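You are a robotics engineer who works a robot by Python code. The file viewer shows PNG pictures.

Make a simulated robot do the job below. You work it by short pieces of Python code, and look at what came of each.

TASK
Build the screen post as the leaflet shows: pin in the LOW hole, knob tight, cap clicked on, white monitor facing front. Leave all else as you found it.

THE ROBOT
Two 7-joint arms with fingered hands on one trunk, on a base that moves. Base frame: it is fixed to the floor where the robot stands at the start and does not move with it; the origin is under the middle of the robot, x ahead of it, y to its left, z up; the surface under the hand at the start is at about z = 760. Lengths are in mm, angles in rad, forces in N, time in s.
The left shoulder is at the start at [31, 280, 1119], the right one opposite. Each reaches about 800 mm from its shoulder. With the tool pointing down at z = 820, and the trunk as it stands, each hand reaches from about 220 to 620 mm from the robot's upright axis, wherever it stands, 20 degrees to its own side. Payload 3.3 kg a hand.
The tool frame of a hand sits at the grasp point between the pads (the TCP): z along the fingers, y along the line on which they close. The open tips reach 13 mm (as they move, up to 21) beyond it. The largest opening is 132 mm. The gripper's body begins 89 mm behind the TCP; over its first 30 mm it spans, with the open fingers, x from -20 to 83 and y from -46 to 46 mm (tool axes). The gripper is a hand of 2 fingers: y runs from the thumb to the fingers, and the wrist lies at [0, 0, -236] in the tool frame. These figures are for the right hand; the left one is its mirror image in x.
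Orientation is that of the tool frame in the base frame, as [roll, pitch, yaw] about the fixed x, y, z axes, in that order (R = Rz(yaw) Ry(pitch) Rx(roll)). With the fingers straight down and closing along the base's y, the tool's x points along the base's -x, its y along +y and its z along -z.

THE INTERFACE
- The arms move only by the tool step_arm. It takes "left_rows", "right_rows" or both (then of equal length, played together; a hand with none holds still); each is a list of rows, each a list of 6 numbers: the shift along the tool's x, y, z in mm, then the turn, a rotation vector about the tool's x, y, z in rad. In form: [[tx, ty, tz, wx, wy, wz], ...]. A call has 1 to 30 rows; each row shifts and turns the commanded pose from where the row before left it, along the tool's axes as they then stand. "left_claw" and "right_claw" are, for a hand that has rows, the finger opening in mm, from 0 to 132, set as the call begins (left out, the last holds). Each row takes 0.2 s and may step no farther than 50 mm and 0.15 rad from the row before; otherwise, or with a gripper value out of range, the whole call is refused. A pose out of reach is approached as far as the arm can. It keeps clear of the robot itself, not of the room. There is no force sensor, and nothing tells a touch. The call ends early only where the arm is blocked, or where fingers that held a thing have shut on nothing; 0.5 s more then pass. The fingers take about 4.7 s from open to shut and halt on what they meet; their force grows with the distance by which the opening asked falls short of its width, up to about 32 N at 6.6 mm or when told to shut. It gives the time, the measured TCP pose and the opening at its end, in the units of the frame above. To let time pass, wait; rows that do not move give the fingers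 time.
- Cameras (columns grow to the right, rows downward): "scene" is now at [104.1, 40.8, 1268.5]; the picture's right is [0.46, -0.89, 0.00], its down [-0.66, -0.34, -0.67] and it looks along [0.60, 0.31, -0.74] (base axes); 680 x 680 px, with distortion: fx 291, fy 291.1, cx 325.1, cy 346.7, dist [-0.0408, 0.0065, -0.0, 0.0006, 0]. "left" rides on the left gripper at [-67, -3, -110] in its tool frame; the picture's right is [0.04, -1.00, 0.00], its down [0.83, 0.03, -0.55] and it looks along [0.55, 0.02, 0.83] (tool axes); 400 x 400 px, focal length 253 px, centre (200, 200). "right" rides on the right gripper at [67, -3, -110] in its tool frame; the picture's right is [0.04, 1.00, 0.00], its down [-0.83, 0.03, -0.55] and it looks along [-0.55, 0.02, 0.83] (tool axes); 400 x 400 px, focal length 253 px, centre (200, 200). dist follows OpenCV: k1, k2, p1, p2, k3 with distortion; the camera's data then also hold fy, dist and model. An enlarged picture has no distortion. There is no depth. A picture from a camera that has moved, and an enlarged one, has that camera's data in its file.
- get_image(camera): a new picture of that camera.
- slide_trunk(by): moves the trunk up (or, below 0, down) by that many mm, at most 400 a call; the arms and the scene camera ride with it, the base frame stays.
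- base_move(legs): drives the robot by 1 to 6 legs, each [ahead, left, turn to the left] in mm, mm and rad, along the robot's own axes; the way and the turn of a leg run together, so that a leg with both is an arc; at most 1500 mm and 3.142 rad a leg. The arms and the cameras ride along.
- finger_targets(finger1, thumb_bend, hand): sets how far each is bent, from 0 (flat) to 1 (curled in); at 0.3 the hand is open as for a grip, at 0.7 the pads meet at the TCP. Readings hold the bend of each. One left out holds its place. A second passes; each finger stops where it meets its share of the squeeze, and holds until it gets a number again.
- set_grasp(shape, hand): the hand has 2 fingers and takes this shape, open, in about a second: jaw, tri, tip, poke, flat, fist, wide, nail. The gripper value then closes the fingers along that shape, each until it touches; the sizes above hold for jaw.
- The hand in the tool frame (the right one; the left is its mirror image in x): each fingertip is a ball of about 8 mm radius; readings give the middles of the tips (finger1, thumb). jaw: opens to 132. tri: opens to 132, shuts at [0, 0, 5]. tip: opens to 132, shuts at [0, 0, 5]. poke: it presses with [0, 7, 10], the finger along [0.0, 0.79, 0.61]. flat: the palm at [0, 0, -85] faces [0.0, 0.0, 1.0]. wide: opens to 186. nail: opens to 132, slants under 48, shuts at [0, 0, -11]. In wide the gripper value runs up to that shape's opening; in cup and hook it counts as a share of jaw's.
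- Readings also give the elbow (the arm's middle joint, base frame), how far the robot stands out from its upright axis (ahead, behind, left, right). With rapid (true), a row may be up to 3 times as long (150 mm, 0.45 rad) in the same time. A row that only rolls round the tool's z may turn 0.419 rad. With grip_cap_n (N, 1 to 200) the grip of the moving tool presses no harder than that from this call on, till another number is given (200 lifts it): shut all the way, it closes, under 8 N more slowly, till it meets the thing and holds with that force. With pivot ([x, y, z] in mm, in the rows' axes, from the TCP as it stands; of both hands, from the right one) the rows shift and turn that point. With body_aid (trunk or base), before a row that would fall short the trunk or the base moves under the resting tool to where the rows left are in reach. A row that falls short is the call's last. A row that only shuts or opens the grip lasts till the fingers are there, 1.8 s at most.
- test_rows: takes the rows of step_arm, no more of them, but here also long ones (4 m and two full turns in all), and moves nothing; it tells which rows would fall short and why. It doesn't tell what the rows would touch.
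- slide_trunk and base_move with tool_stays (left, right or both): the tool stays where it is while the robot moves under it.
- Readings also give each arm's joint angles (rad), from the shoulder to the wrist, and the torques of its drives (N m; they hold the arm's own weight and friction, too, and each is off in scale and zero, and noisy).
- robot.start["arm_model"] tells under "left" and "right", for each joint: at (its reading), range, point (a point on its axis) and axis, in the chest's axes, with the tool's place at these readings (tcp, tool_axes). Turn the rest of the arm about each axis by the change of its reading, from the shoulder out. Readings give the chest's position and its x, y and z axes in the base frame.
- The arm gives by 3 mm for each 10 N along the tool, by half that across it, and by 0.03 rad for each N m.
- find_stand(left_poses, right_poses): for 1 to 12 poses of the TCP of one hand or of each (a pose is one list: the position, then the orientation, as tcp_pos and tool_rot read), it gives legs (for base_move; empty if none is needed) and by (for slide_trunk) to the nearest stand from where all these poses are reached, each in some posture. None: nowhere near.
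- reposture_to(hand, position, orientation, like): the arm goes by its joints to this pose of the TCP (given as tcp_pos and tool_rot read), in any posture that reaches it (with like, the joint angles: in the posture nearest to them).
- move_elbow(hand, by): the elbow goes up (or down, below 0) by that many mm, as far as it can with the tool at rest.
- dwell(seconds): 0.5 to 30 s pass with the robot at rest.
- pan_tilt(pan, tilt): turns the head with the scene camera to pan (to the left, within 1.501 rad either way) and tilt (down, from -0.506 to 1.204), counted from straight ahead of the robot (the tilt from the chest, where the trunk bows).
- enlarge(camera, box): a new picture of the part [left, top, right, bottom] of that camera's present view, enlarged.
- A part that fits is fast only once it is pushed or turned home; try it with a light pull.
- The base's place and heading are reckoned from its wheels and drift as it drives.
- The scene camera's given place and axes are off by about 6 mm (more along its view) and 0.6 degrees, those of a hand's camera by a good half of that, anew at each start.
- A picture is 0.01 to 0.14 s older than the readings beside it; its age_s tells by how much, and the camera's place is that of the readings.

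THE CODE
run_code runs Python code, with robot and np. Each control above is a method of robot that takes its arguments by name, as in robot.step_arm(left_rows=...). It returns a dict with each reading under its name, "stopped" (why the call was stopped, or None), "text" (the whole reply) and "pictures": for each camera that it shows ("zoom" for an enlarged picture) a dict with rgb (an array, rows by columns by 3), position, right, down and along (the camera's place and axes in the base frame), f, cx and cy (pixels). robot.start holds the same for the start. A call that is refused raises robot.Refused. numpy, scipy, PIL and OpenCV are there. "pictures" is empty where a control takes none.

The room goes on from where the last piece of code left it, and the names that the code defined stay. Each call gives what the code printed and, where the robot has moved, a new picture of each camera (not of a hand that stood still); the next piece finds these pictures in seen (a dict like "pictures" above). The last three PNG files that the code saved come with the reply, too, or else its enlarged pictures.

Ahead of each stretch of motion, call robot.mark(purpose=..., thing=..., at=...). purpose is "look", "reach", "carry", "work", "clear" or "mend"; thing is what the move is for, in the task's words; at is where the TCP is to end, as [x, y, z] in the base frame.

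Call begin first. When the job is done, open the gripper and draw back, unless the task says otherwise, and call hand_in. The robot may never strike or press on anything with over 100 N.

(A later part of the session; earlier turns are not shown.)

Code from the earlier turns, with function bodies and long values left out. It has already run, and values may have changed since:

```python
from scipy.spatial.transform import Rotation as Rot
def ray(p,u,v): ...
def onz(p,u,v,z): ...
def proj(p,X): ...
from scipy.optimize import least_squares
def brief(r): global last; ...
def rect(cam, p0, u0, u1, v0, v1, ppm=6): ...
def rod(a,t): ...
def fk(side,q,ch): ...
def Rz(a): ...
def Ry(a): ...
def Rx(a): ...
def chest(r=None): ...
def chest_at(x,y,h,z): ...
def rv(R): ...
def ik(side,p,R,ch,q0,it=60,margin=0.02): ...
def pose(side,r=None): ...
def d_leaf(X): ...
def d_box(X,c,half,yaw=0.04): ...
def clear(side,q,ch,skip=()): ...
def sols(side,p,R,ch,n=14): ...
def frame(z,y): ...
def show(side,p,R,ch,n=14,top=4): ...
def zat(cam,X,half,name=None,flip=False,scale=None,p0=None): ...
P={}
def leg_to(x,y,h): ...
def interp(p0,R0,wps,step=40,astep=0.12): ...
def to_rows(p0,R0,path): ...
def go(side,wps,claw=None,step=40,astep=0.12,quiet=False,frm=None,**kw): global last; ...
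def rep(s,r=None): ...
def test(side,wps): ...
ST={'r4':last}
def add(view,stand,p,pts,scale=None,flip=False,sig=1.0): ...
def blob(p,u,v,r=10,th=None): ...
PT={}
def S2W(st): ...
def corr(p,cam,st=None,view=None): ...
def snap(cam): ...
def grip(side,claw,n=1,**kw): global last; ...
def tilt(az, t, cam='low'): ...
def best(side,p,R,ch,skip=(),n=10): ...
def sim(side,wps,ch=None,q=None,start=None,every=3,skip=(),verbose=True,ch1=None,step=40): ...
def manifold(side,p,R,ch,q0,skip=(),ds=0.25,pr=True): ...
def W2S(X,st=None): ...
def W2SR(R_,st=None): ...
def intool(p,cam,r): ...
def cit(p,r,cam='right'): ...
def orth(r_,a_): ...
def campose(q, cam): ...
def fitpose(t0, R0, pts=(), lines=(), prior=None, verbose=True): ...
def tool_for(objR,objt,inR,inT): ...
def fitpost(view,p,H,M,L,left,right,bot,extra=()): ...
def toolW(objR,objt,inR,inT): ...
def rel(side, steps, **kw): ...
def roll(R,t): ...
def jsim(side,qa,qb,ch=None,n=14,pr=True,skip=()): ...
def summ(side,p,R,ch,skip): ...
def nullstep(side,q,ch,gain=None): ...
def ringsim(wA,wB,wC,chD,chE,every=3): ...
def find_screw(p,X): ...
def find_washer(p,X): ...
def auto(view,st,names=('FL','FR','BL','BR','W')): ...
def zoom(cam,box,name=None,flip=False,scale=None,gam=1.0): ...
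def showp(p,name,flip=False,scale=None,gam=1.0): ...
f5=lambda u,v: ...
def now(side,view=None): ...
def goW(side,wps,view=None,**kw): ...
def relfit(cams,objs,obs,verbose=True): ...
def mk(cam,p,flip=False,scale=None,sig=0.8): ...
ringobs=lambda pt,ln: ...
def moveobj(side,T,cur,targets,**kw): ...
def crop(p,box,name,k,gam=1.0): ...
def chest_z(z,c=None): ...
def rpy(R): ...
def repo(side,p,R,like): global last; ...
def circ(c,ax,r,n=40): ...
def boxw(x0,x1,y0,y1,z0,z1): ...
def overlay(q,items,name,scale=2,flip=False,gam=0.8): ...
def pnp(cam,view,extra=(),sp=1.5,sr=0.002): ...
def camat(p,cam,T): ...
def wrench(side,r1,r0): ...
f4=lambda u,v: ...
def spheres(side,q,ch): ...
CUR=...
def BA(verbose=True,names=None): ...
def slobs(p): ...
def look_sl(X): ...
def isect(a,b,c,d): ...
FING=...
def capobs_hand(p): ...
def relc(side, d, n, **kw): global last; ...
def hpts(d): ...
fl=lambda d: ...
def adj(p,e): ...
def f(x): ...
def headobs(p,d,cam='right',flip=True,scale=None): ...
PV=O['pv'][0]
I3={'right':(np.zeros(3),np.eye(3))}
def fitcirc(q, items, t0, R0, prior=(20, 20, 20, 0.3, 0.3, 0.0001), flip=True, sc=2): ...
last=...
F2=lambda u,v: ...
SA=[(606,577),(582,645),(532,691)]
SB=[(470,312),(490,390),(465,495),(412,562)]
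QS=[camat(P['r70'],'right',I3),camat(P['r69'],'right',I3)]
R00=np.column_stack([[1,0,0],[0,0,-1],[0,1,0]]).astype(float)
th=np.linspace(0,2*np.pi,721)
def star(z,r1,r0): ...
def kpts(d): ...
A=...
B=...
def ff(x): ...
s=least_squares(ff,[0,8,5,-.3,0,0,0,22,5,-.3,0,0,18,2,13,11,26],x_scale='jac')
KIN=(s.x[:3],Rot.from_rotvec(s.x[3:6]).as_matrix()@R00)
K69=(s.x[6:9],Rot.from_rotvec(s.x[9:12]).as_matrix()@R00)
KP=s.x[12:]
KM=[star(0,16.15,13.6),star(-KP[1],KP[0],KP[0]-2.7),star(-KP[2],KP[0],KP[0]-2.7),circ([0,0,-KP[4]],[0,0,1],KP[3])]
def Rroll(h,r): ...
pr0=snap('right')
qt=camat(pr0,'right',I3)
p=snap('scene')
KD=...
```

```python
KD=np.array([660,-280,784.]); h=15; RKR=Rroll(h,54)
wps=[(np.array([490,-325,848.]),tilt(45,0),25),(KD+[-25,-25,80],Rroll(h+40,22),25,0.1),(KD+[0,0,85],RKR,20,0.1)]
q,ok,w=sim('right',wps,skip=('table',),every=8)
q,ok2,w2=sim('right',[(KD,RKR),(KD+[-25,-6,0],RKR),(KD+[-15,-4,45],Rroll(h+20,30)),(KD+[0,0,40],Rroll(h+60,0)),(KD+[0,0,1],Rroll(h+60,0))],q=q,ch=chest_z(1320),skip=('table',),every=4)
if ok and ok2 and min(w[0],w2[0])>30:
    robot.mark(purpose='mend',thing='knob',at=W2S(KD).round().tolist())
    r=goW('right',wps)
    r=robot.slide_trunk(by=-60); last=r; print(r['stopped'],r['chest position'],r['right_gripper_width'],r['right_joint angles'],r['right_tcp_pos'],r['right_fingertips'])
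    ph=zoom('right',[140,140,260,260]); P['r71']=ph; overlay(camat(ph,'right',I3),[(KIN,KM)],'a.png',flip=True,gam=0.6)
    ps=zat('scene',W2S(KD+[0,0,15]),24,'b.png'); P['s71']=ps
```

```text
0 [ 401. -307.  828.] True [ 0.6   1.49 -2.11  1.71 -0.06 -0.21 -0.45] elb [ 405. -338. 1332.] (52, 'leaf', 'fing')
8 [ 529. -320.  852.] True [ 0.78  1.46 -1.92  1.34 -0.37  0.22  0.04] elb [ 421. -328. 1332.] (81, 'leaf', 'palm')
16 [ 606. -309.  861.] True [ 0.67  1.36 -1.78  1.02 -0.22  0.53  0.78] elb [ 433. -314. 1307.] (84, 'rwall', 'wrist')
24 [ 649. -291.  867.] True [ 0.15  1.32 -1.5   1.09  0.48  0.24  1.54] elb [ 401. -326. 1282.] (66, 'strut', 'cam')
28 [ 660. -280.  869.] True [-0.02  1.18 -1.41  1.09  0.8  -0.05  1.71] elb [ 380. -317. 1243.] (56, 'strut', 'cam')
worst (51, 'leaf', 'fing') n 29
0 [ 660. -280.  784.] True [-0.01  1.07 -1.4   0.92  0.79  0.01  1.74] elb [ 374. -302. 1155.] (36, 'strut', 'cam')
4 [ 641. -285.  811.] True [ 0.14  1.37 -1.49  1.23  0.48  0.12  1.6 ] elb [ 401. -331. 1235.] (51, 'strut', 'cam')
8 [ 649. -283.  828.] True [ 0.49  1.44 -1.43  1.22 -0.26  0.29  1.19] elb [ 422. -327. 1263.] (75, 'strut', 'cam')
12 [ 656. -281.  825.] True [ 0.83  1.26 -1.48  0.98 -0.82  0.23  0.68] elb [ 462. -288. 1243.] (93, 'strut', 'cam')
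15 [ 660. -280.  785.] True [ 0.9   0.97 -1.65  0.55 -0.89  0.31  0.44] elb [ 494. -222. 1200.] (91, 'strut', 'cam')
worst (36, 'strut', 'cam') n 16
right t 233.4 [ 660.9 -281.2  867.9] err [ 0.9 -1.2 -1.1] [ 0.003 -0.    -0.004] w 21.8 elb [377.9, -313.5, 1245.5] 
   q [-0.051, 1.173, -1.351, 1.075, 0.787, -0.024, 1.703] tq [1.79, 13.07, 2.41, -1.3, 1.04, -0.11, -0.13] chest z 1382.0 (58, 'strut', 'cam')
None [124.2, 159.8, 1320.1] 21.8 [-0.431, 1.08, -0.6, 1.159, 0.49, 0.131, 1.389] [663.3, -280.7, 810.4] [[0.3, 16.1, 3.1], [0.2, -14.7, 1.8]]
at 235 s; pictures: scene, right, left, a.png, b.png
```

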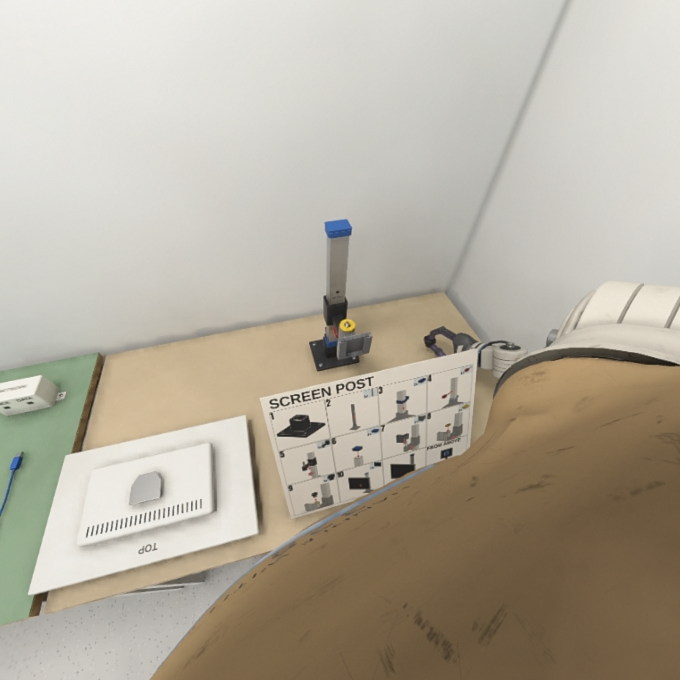

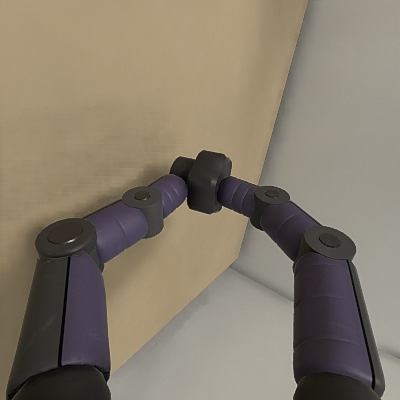

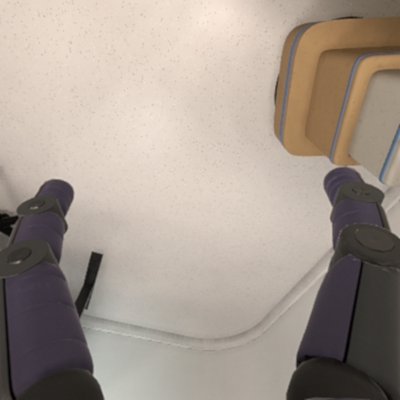

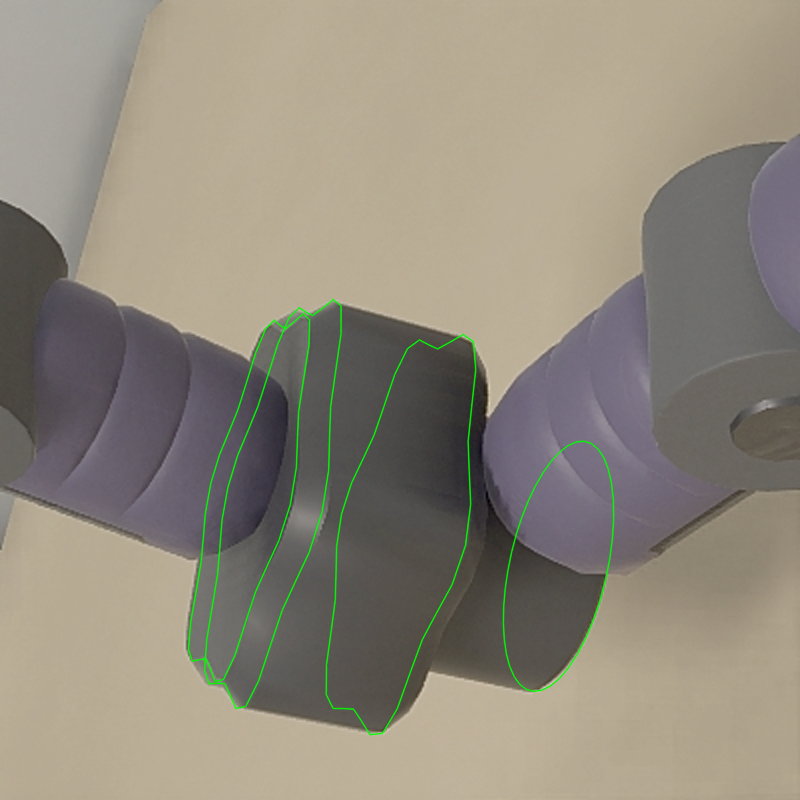

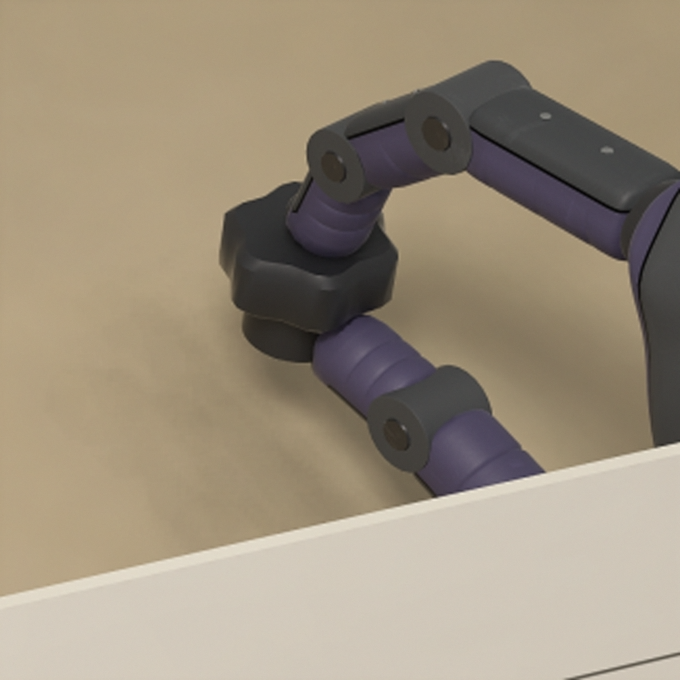

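```python
t,R=now('right'); print(t,rv(R@RKR.T))
r=goW('right',[(KD+[0,0,5],RKR,4)]); ST['r72']=r
t,R=now('right')
r=relc('right',[0,0,783.3-t[2]],4); print(wrench('right',r,ST['r72']),now('right')[0])
ph=zoom('right',[140,140,260,260]); P['r72']=ph; overlay(camat(ph,'right',I3),[(KIN,KM)],'a.png',flip=True,gam=0.6)
ps=zat('scene',W2S(KD+[0,0,0]),24,None); showp(ps,'b.png',False,1,0.7); P['s72']=ps
```

```text
[ 662.471 -281.138  809.817] [ 0.001  0.    -0.002]
right t 236.2 [ 658.5 -280.5  789.6] err [-1.5 -0.5  0.6] [ 0.004  0.    -0.002] w 21.8 elb [331.0, -311.4, 1152.0] 
   q [-0.363, 1.0, -0.62, 1.047, 0.469, 0.192, 1.354] tq [0.65, 11.58, 3.61, -0.3, 1.06, 0.1, -0.1] chest z 1320.0 (-3, 'table', 'fing')
stop None [662.0, -279.2, 784.0] w 21.8 [[0.3, 16.1, 3.1], [-0.2, -13.8, 3.5]]
[-0.1 -0.4 -2.5] [ 658.92  -281.286  783.548]
at 237 s; pictures: scene, right, a.png, b.png
```

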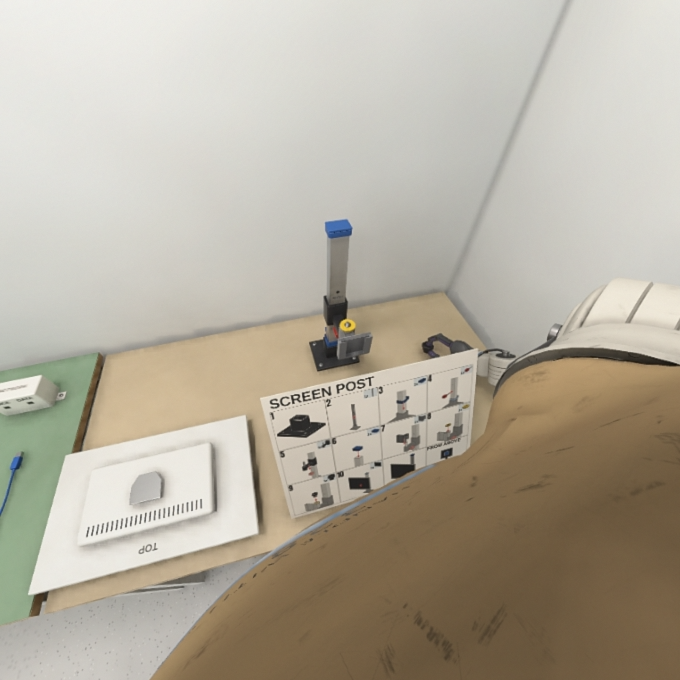

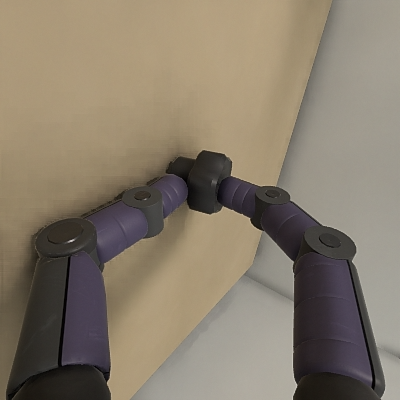

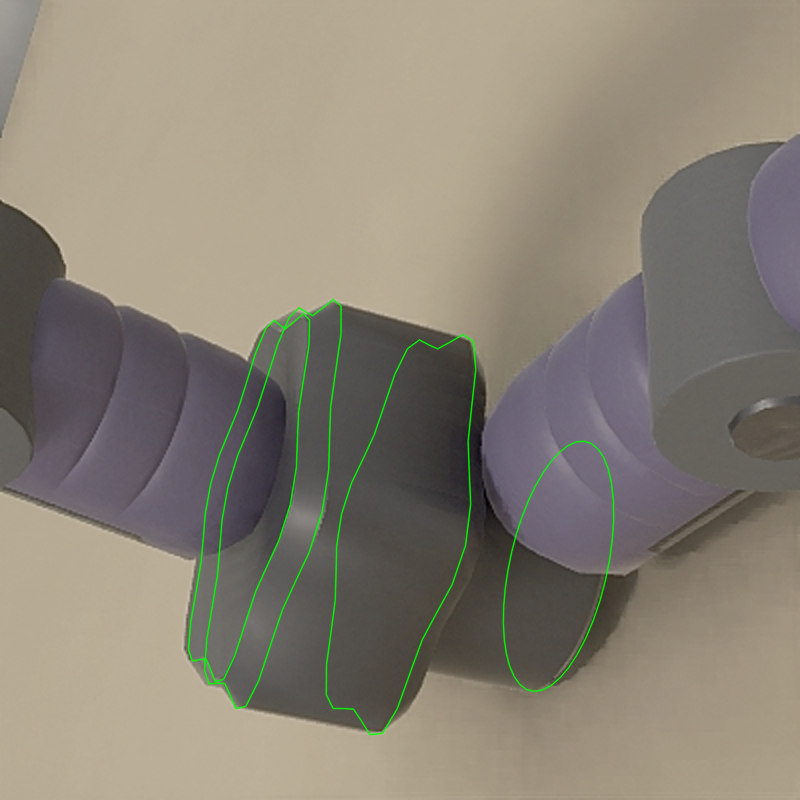

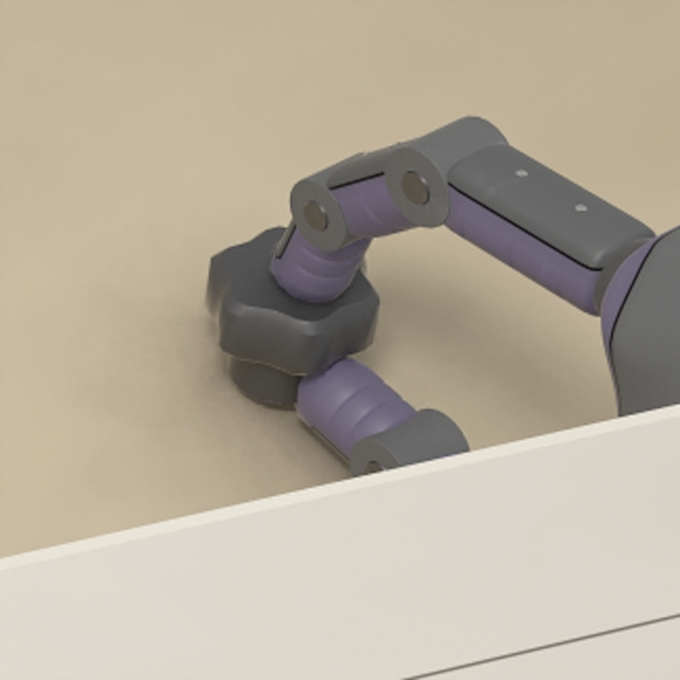

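```python
r=grip('right',0,n=2,grip_cap_n=3)
ph=zoom('right',[140,140,260,260]); overlay(camat(ph,'right',I3),[(KIN,KM)],'c.png',flip=True,gam=0.6)
r=robot.finger_targets(finger1=0.52,hand='right'); last=r; print(r['stopped'],r['right_bend'],r['right_fingertips'],wrench('right',r,ST['r72']))
ph=zoom('right',[140,140,260,260]); P['r73']=ph; overlay(camat(ph,'right',I3),[(KIN,KM)],'a.png',flip=True,gam=0.6)
ps=zat('scene',W2S(KD+[0,0,0]),24,None); showp(ps,'b.png',False,1,0.7); P['s73']=ps
```

```text
stop None w 22.1 [[0.3, 16.1, 3.1], [0.2, -15.0, 2.5]] [0.66, 0.65]
None [0.58, 0.64] [[0.0, 28.5, 3.9], [-0.1, -15.9, 4.5]] [-1.  -0.2  0.6]
at 239 s; pictures: scene, right, c.png, a.png, b.png
```

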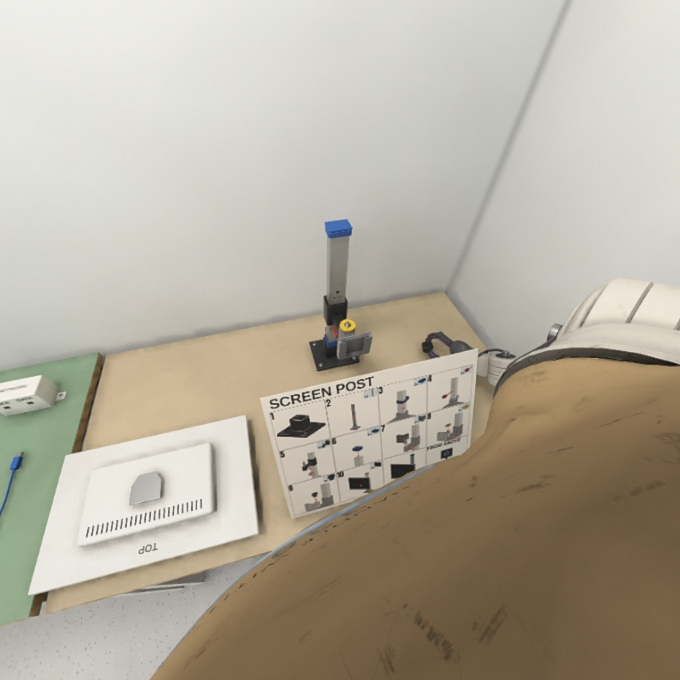

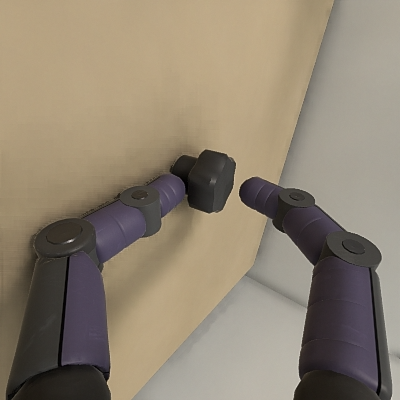

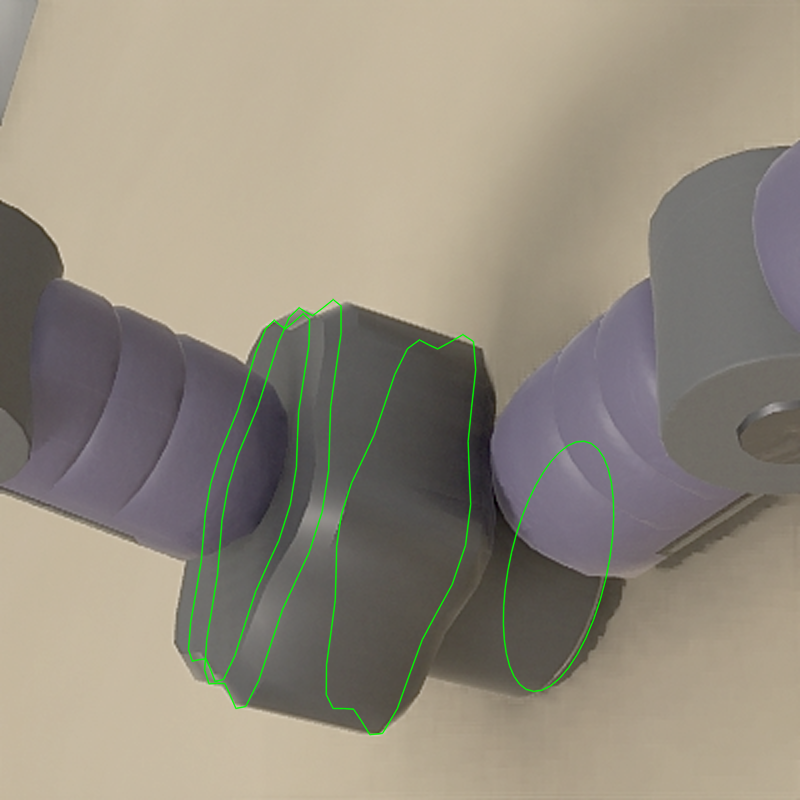

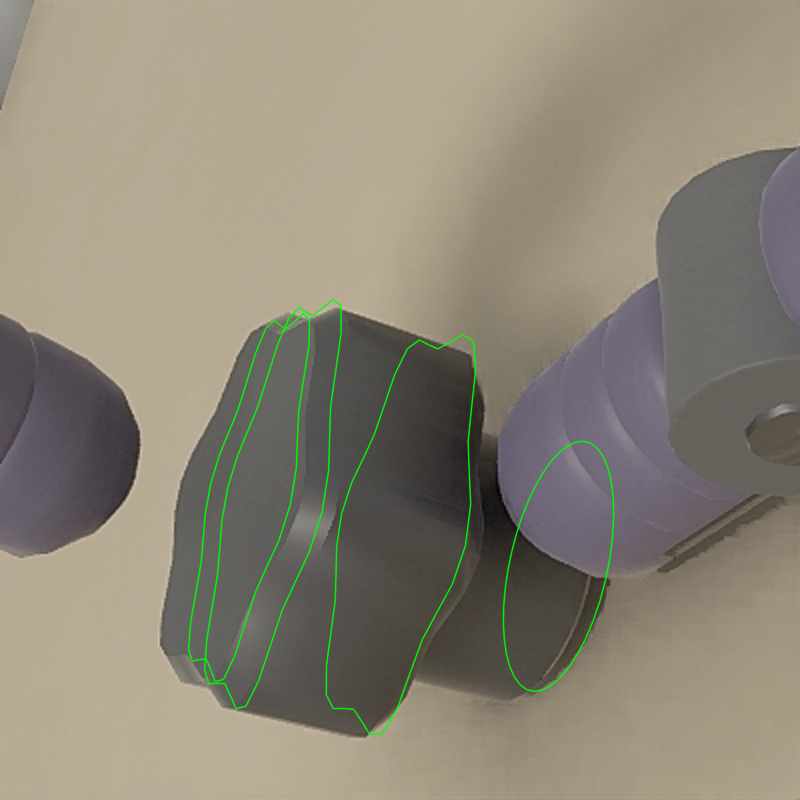

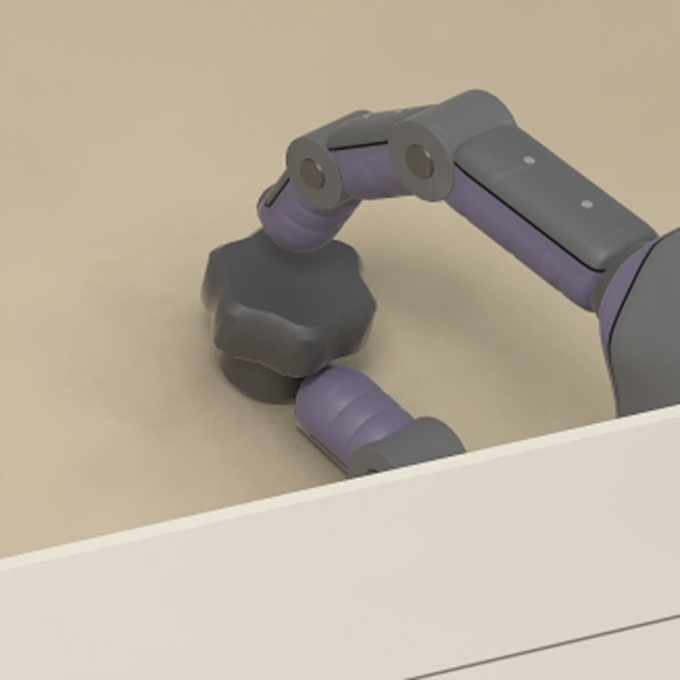

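```python
KPT=kpts(dict(r=KP[0],z1=KP[1],z2=KP[2]))
t,R=now('right'); K0=(t+R@KIN[0],R@KIN[1])
pt,ln=mk('right',ph,flip=True); obs=[]
for k,uv in {'n1':(232,707),'f1':(337,308),'n2':(364,738),'f2':(472,354),'h0':(162,648),'g0':(255,329),'n0':(215,684)}.items(): obs+=pt('k',KPT[k],uv)
O,T=relfit({'right':(1,.002)},{'k':(K0[0],K0[1],[10,10,10,.3,.3,.3])},obs); print('axis',O['k'][1][:,2],'lobe az',np.degrees(np.arctan2(O['k'][1][1,0],O['k'][1][0,0])))
overlay(corr(ps,'scene',CUR),[(O['k'],KM)],'a.png',scale=1,gam=0.7)
KC=O['k'][0].copy(); hv=np.array([np.cos(np.radians(15)),np.sin(np.radians(15)),0]); FING[0]=55
wps=[(t-14*hv+[0,0,1],R,3),(t-20*hv+[0,0,20],Rroll(18,48),7),(KC+[-8,-2,45],Rroll(40,25),15,0.1),(KC+[0,0,30],Rroll(75,0),15,0.1)]
q,ok,w=sim('right',wps+[(KC,Rroll(75,0))],skip=('table',),every=4)
q,ok,w=sim('right',[(KC+[0,0,110],tilt(0,0)),(np.array([640,-120,1035.]),tilt(70,0)),(PV+[0,0,38],tilt(120,0)),(PV+[0,0,18],tilt(120,0)),(PV+[0,0,18],tilt(30,0)),(PV+[0,0,18],tilt(-60,0))],q=q,skip=('table','head','slider'),every=4)
```

```text
big res [(1, ('right', 'k', 'p', [-3.5, -1.7])), (6, ('right', 'k', 'p', [2.8, 2.1]))] rms 1.55
 cam right [-0.001 -0.004 -0.01  -0.     0.    -0.   ]
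 obj k [ 670.63 -275.52  790.09] rot [0.13  0.146 1.808] sd [1.086 1.037 1.048 0.007 0.01  0.008]
axis [0.166 0.031 0.986] lobe az 103.8039988367139
0 [ 658. -281.  784.] True [-0.35  0.98 -0.62  1.01  0.47  0.21  1.35] elb [ 332. -311. 1146.] (37, 'strut', 'cam')
4 [ 647. -283.  784.] True [-0.39  0.98 -0.62  1.04  0.5   0.19  1.35] elb [ 327. -315. 1149.] (36, 'strut', 'cam')
8 [ 639. -286.  804.] True [-0.49  1.16 -0.62  1.23  0.43  0.11  1.41] elb [ 343. -338. 1194.] (41, 'strut', 'cam')
12 [ 655. -280.  825.] True [-0.28  1.39 -0.68  1.27 -0.03  0.22  1.32] elb [ 392. -339. 1246.] (68, 'strut', 'cam')
16 [ 665. -277.  831.] True [ 0.25  1.31 -0.8   1.06 -0.72  0.23  0.84] elb [ 425. -314. 1233.] (96, 'strut', 'cam')
20 [ 669. -276.  824.] True [ 0.7   1.13 -1.06  0.73 -1.06  0.08  0.39] elb [ 471. -265. 1216.] (106, 'strut', 'cam')
23 [ 671. -276.  790.] True [ 0.92  0.84 -1.64  0.28 -0.96  0.38  0.3 ] elb [ 504. -187. 1187.] (103, 'strut', 'cam')
worst (36, 'strut', 'cam') n 24
0 [ 671. -275.  827.] True [ 0.81  1.01 -1.01  0.54 -1.19 -0.09  0.03] elb [ 491. -235. 1210.] (112, 'strut', 'cam')
4 [ 665. -247.  925.] True [ 0.9   1.26 -0.98  1.12 -1.43 -0.15  0.03] elb [ 472. -284. 1262.] (96, 'leaf', 'cam')
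8 [ 654. -191.  974.] True [ 1.4   1.3  -1.51  1.46 -1.46 -0.04 -0.05] elb [ 479. -284. 1303.] (107, 'leaf', 'cam')
12 [ 643. -134. 1023.] True [ 1.89  1.21 -1.96  1.67 -1.46  0.1  -0.2 ] elb [ 492. -267. 1348.] (98, 'post', 'hand')
16 [ 637.  -76. 1035.] True [ 2.04  1.04 -2.17  1.76 -1.34  0.19 -0.41] elb [ 511. -230. 1380.] (52, 'post', 'fing')
20 [ 633.  -17. 1035.] True [ 2.05  0.85 -2.24  1.77 -1.22  0.24 -0.66] elb [ 529. -182. 1400.] (23, 'post', 'fing')
24 [ 633.   -2. 1015.] True [ 1.98  0.81 -2.22  1.75 -1.18  0.21 -0.52] elb [ 536. -169. 1389.] (22, 'post', 'fing')
28 [ 633.   -2. 1015.] True [ 1.95  0.82 -2.17  1.74 -1.22  0.19 -0.08] elb [ 537. -171. 1383.] (21, 'post', 'fing')
32 [ 633.   -2. 1015.] True [ 1.93  0.83 -2.14  1.74 -1.24  0.18  0.36] elb [ 537. -172. 1379.] (31, 'post', 'fing')
36 [ 633.   -2. 1015.] True [ 1.92  0.83 -2.12  1.73 -1.25  0.18  0.81] elb [ 538. -173. 1378.] (44, 'post', 'hand')
40 [ 633.   -2. 1015.] True [ 1.92  0.83 -2.12  1.73 -1.25  0.18  1.25] elb [ 538. -173. 1378.] (44, 'post', 'hand')
44 [ 633.   -2. 1015.] True [ 1.92  0.83 -2.12  1.73 -1.25  0.18  1.7 ] elb [ 538. -173. 1377.] (44, 'post', 'hand')
48 [ 633.   -2. 1015.] True [ 1.92  0.83 -2.12  1.73 -1.25  0.18  2.15] elb [ 538. -173. 1377.] (34, 'post', 'fing')
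50 [ 633.   -2. 1015.] True [ 1.92  0.83 -2.12  1.73 -1.25  0.18  2.38] elb [ 538. -173. 1377.] (26, 'post', 'fing')
worst (20, 'post', 'fing') n 51
at 239 s; pictures: a.png
```

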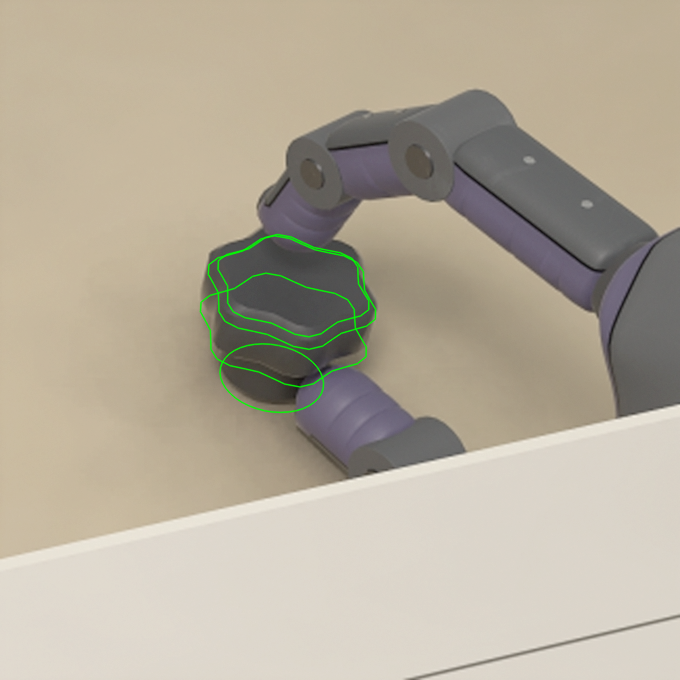

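```python
r=goW('right',wps[:2])
ps=zat('scene',W2S(KD+[0,0,0]),24,None); showp(ps,'c.png',False,1,0.7); P['s74']=ps
KC=np.array([668,-276.5,787])
r=goW('right',[(KC+[-8,-2,48],Rroll(40,25),15,0.1),(KC+[0,0,32],Rroll(75,0),15,0.1)],claw=64,grip_cap_n=200)
ph=zat('right',W2S(KC+[0,0,-8]),50,None); showp(ph,'a.png',True,2,0.6); P['r75']=ph
ps=zat('scene',W2S(KD+[0,0,15]),24,None); showp(ps,'b.png',False,1,0.7); P['s75']=ps
```

```text
right t 241.6 [ 639.9 -284.4  802.6] err [ 1.   1.1 -0.9] [-0.001 -0.001  0.004] w 38.7 elb [342.8, -334.0, 1191.3] 
   q [-0.485, 1.155, -0.614, 1.213, 0.428, 0.134, 1.401] tq [-0.11, 11.96, 3.77, -0.3, 1.02, 0.06, -0.03] chest z 1319.9 (-1, 'table', 'fing')
right t 244.9 [ 668.1 -277.   818.1] err [ 0.1 -0.5 -0.9] [ 0.001  0.009 -0.004] w 63.8 elb [493.0, -226.7, 1212.6] 
   q [0.874, 1.002, -1.241, 0.513, -1.126, 0.065, 0.183] tq [8.04, 8.58, 2.95, -0.6, 0.01, -0.05, -0.05] chest z 1320.5 (40, 'table', 'fing')
at 245 s; pictures: scene, right, c.png, a.png, b.png
```

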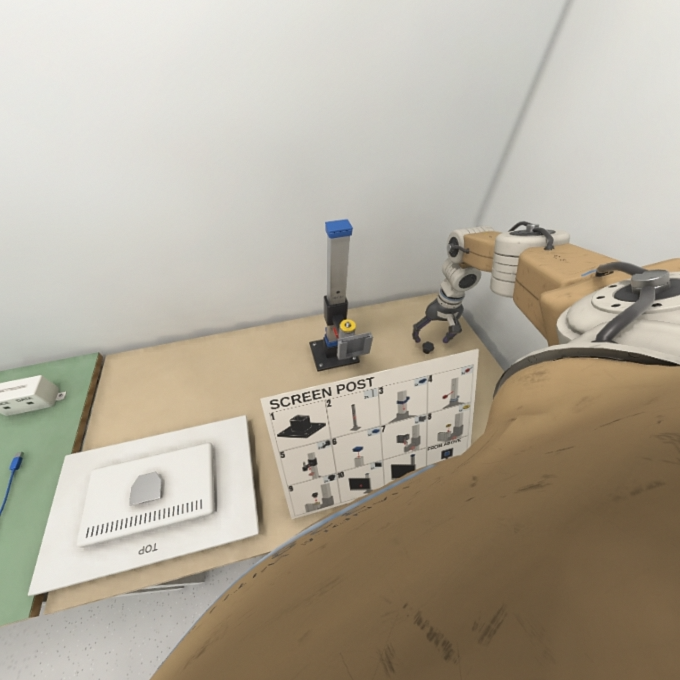

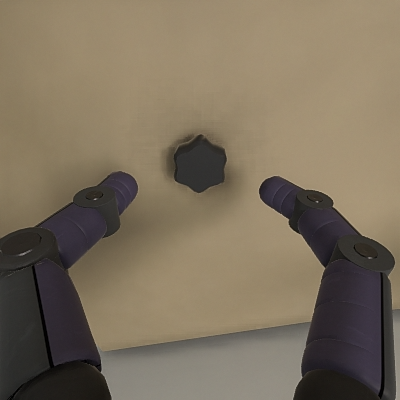

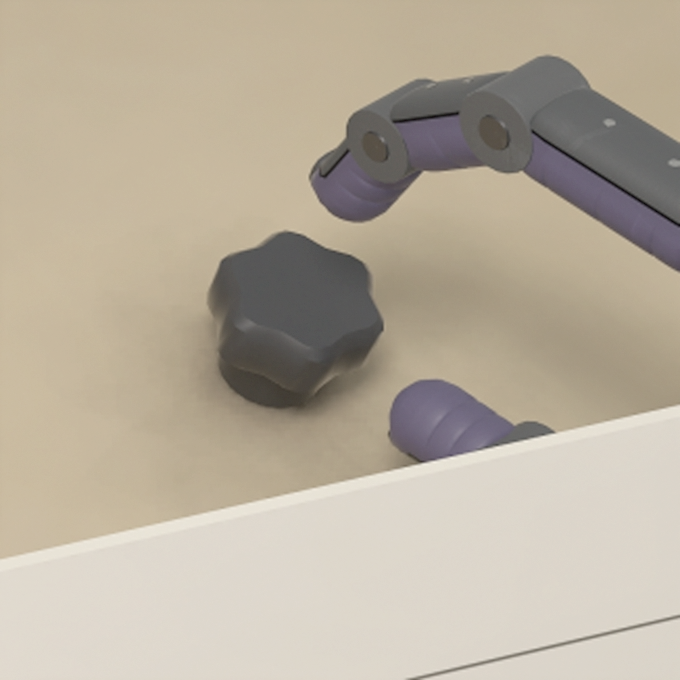

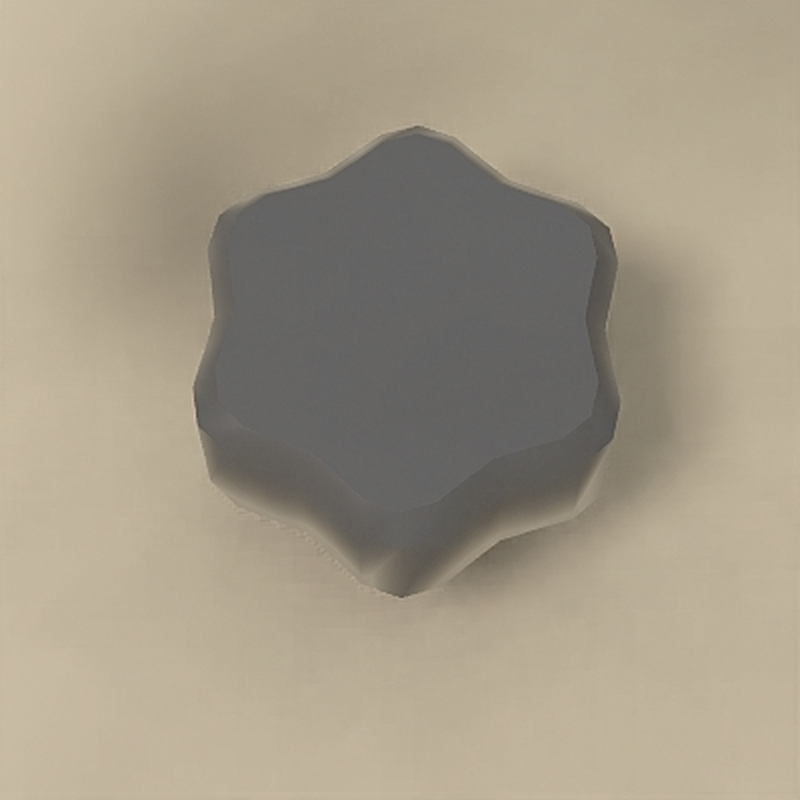

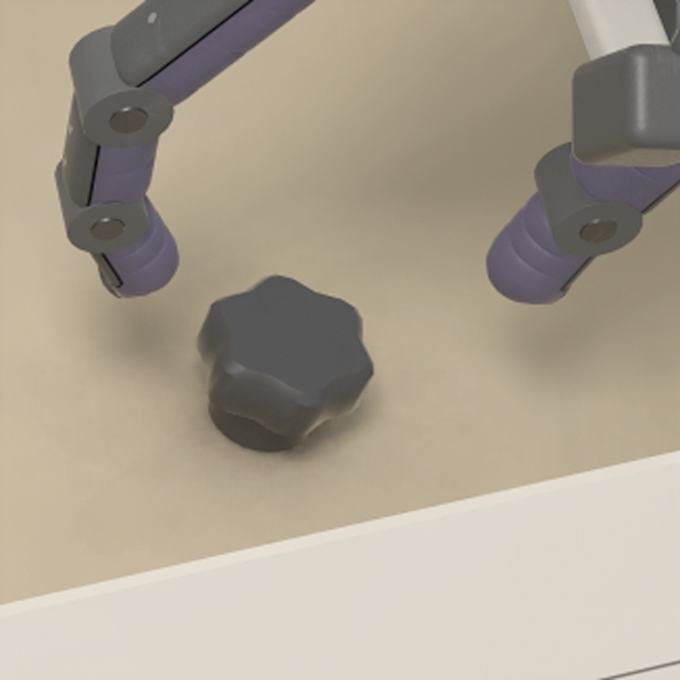

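```python
qh=corr(ph,'right',CUR)
kp=np.array([onz(qh,*F2(u,v),787) for u,v in [(419,133),(401,513),(230,309),(587,321),(327,179),(507,184),(312,453),(497,458)]]); KC=kp.mean(0); print(KC)
print([(np.hypot(*d[:2]).round(1),(np.degrees(np.arctan2(d[1],d[0]))%60).round(1)) for d in kp-KC])
az=np.degrees(np.arctan2(*(kp[0]-kp[1])[1::-1])); print(az); RK=tilt(az,0)
test('right',[(W2S(KC+[0,0,-2.5]),W2SR(RK))])
robot.mark(purpose='reach',thing='knob',at=W2S(KC).round().tolist())
r=goW('right',[(KC+[0,0,18],RK,5),(KC+[0,0,-2],RK,3.5)])
ph=zoom('right',[125,125,275,275]); showp(ph,'a.png',True,2,0.6); P['r76']=ph
ps=zat('scene',W2S(KD+[0,0,15]),24,None); showp(ps,'b.png',False,1,0.7); P['s76']=ps
```

```text
[ 669.275 -277.495  787.   ]
[(np.float64(16.3), np.float64(44.3)), (np.float64(16.1), np.float64(44.5)), (np.float64(14.0), np.float64(15.2)), (np.float64(13.7), np.float64(13.9)), (np.float64(13.7), np.float64(16.0)), (np.float64(13.9), np.float64(12.7)), (np.float64(13.6), np.float64(14.4)), (np.float64(13.5), np.float64(15.3))]
-15.624157558486873
every row is in reach
right fingertips at the last pose, as now bent (base frame): [[679.0, -238.0, 780.0], [658.0, -316.0, 780.0]]
right t 247.7 [ 670.4 -277.8  785.2] err [ 1.2 -0.3  0.2] [-0.002 -0.006 -0.002] w 63.8 elb [504.7, -187.3, 1187.5] 
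   q [0.904, 0.843, -1.639, 0.279, -0.937, 0.391, 0.312] tq [9.25, 7.76, 1.47, -2.52, -0.1, -0.05, -0.14] chest z 1320.5 (7, 'table', 'fing')
at 248 s; pictures: scene, right, a.png, b.png
```

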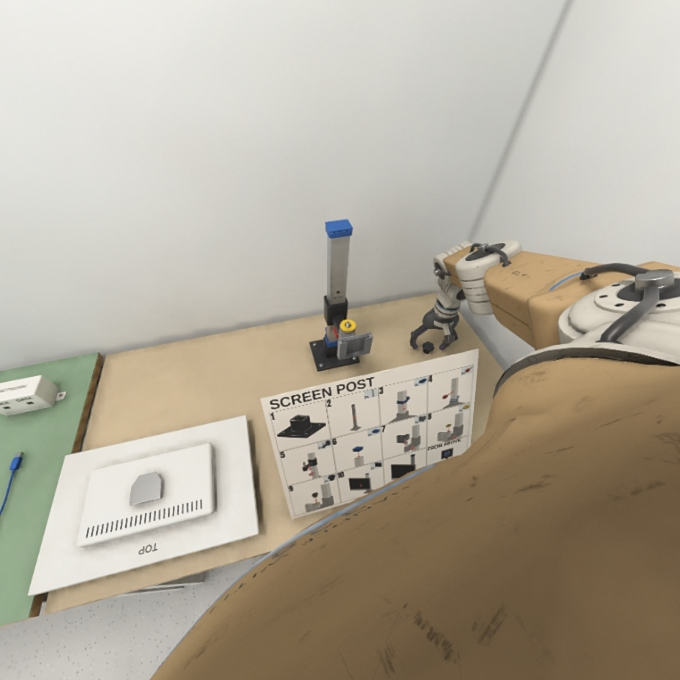

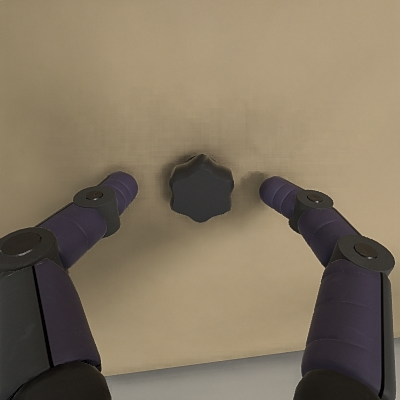

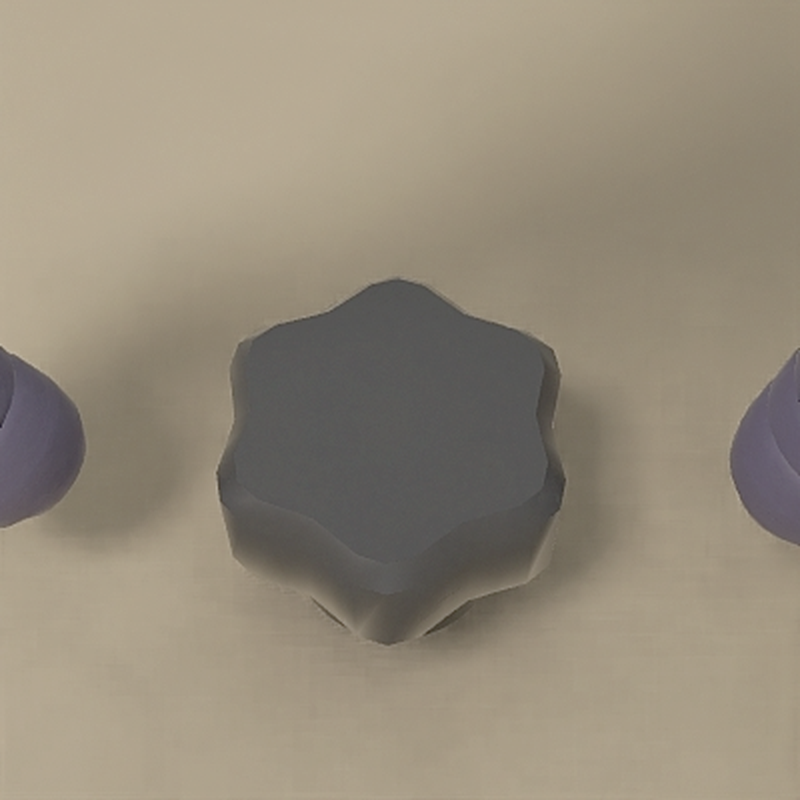

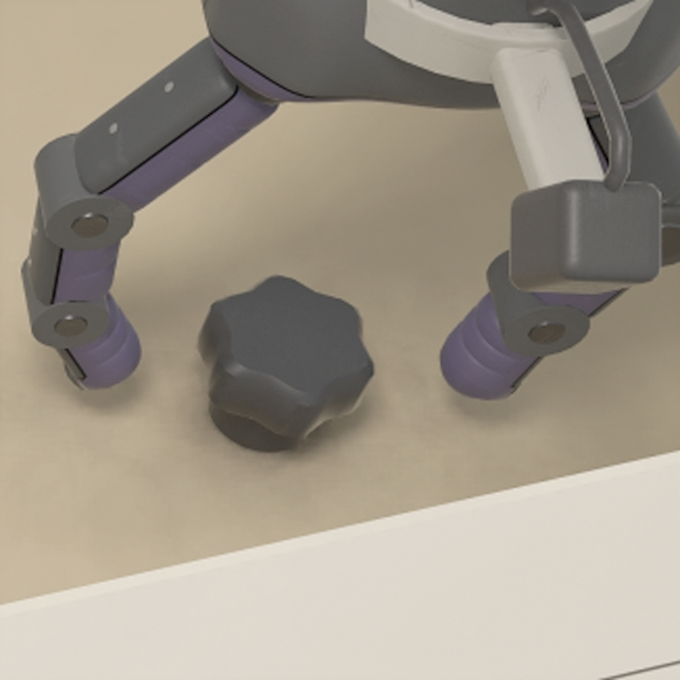

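```python
def ktop(ang,kind): 
    a=np.radians(ang); return (16.15 if kind=='l' else 13.65)*np.array([np.cos(a),np.sin(a),0])
qt=camat(ph,'right',I3)
for zz in (-3,-2,-1):
    kp=np.array([onz(qt,*F2(u,v),zz) for u,v in [(398,280),(386,564),(247,411),(535,419),(327,313),(466,317),(316,519),(462,522)]]); c=kp.mean(0); print(c,np.hypot(*(kp-c)[:,:2].T).round(1))
print(onz(qt,*F2(8,447),5),onz(qt,*F2(812,464),5),onz(qt,*F2(86,447),5),onz(qt,*F2(731,464),5),last['right_fingertips'])
```

```text
[ 0.155  0.435 -3.   ] [16.  15.8 13.7 13.4 13.5 13.4 13.2 13.2]
[-0.491  0.473 -2.   ] [16.1 15.9 13.8 13.6 13.6 13.5 13.3 13.3]
[-1.136  0.511 -1.   ] [16.3 16.1 14.  13.7 13.8 13.7 13.4 13.5]
[ 0.263 38.958  5.   ] [ -0.379 -40.899   5.   ] [ 0.008 31.15   5.   ] [ -0.118 -32.929   5.   ] [[0.2, 40.0, 4.8], [0.2, -41.0, 5.8]]
at 248 s; pictures: none, as the robot has not moved
```

```python
r=robot.step_arm(right_rows=[[-0.3,1.0,0,0,0,0],[0]*6],right_claw=0,grip_cap_n=12); last=r; print(r['stopped'],r['time'],r['right_gripper_width'],r['right_fingertips'])
ph=zoom('right',[140,140,260,260]); showp(ph,'a.png',True,2,0.6); P['r77']=ph
ps=zat('scene',W2S(KD+[0,0,15]),24,None); showp(ps,'b.png',False,1,0.7); P['s77']=ps
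```

```text
None 248.6 44.4 [[0.0, 30.8, 5.0], [-0.2, -30.0, 4.8]]
at 249 s; pictures: scene, right, a.png, b.png
```

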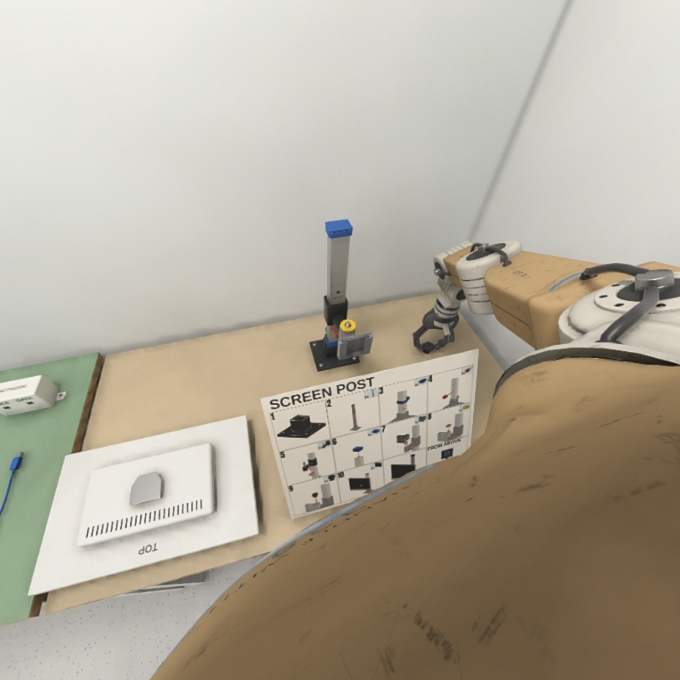

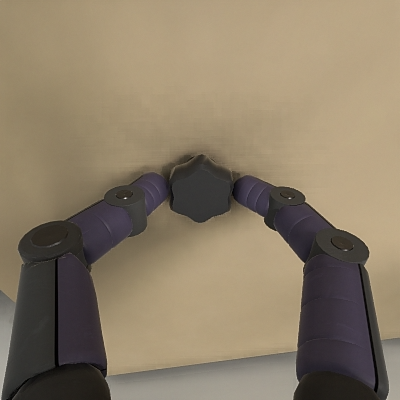

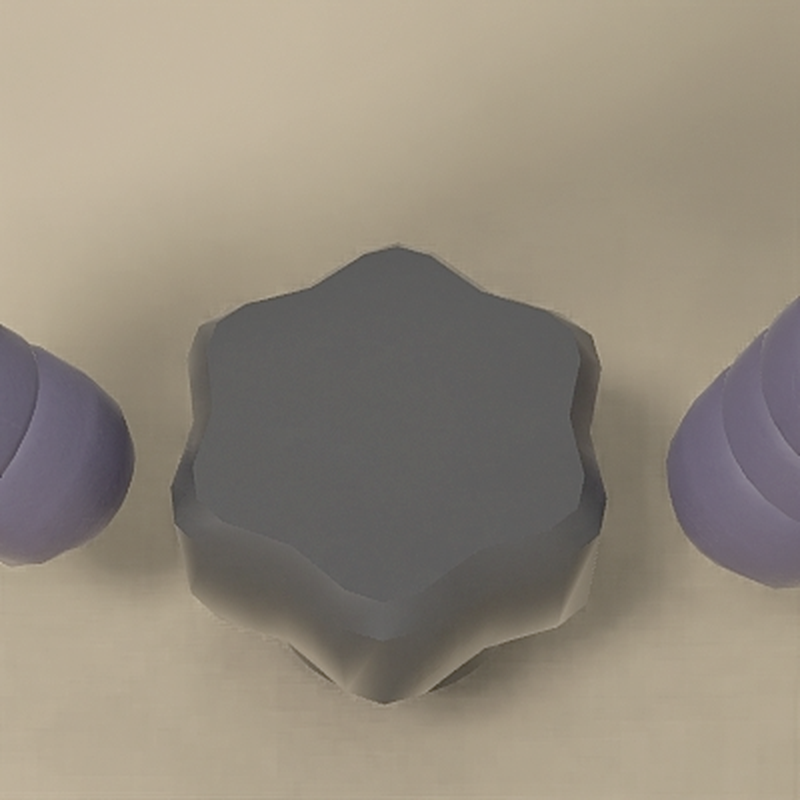

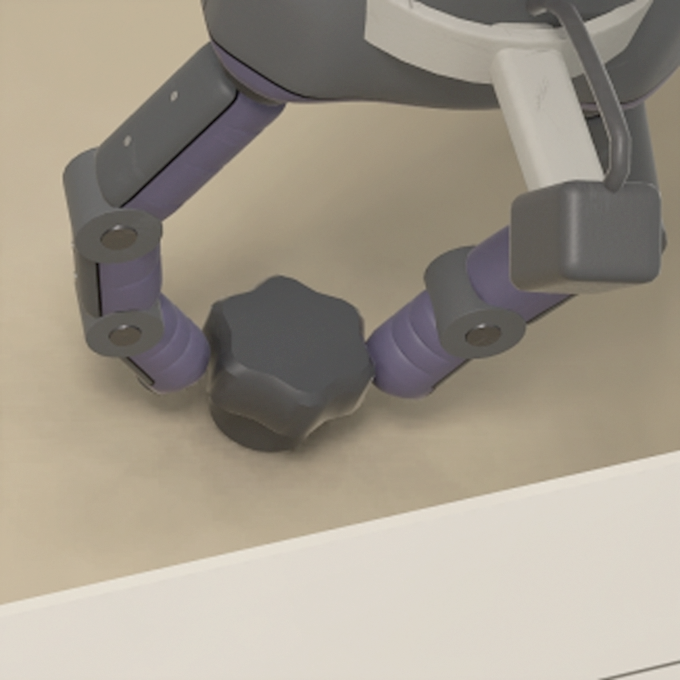

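```python
r=grip('right',0)
ph=zoom('right',[140,140,260,260]); showp(ph,'a.png',True,2,0.6); P['r77']=ph
ps=zat('scene',W2S(KD+[0,0,15]),24,None); showp(ps,'b.png',False,1,0.7); P['s77']=ps
```

```text
stop None w 29.0 [[0.2, 23.0, 5.1], [-0.2, -21.8, 4.8]] [0.61, 0.61]
at 250 s; pictures: scene, a.png, b.png
```

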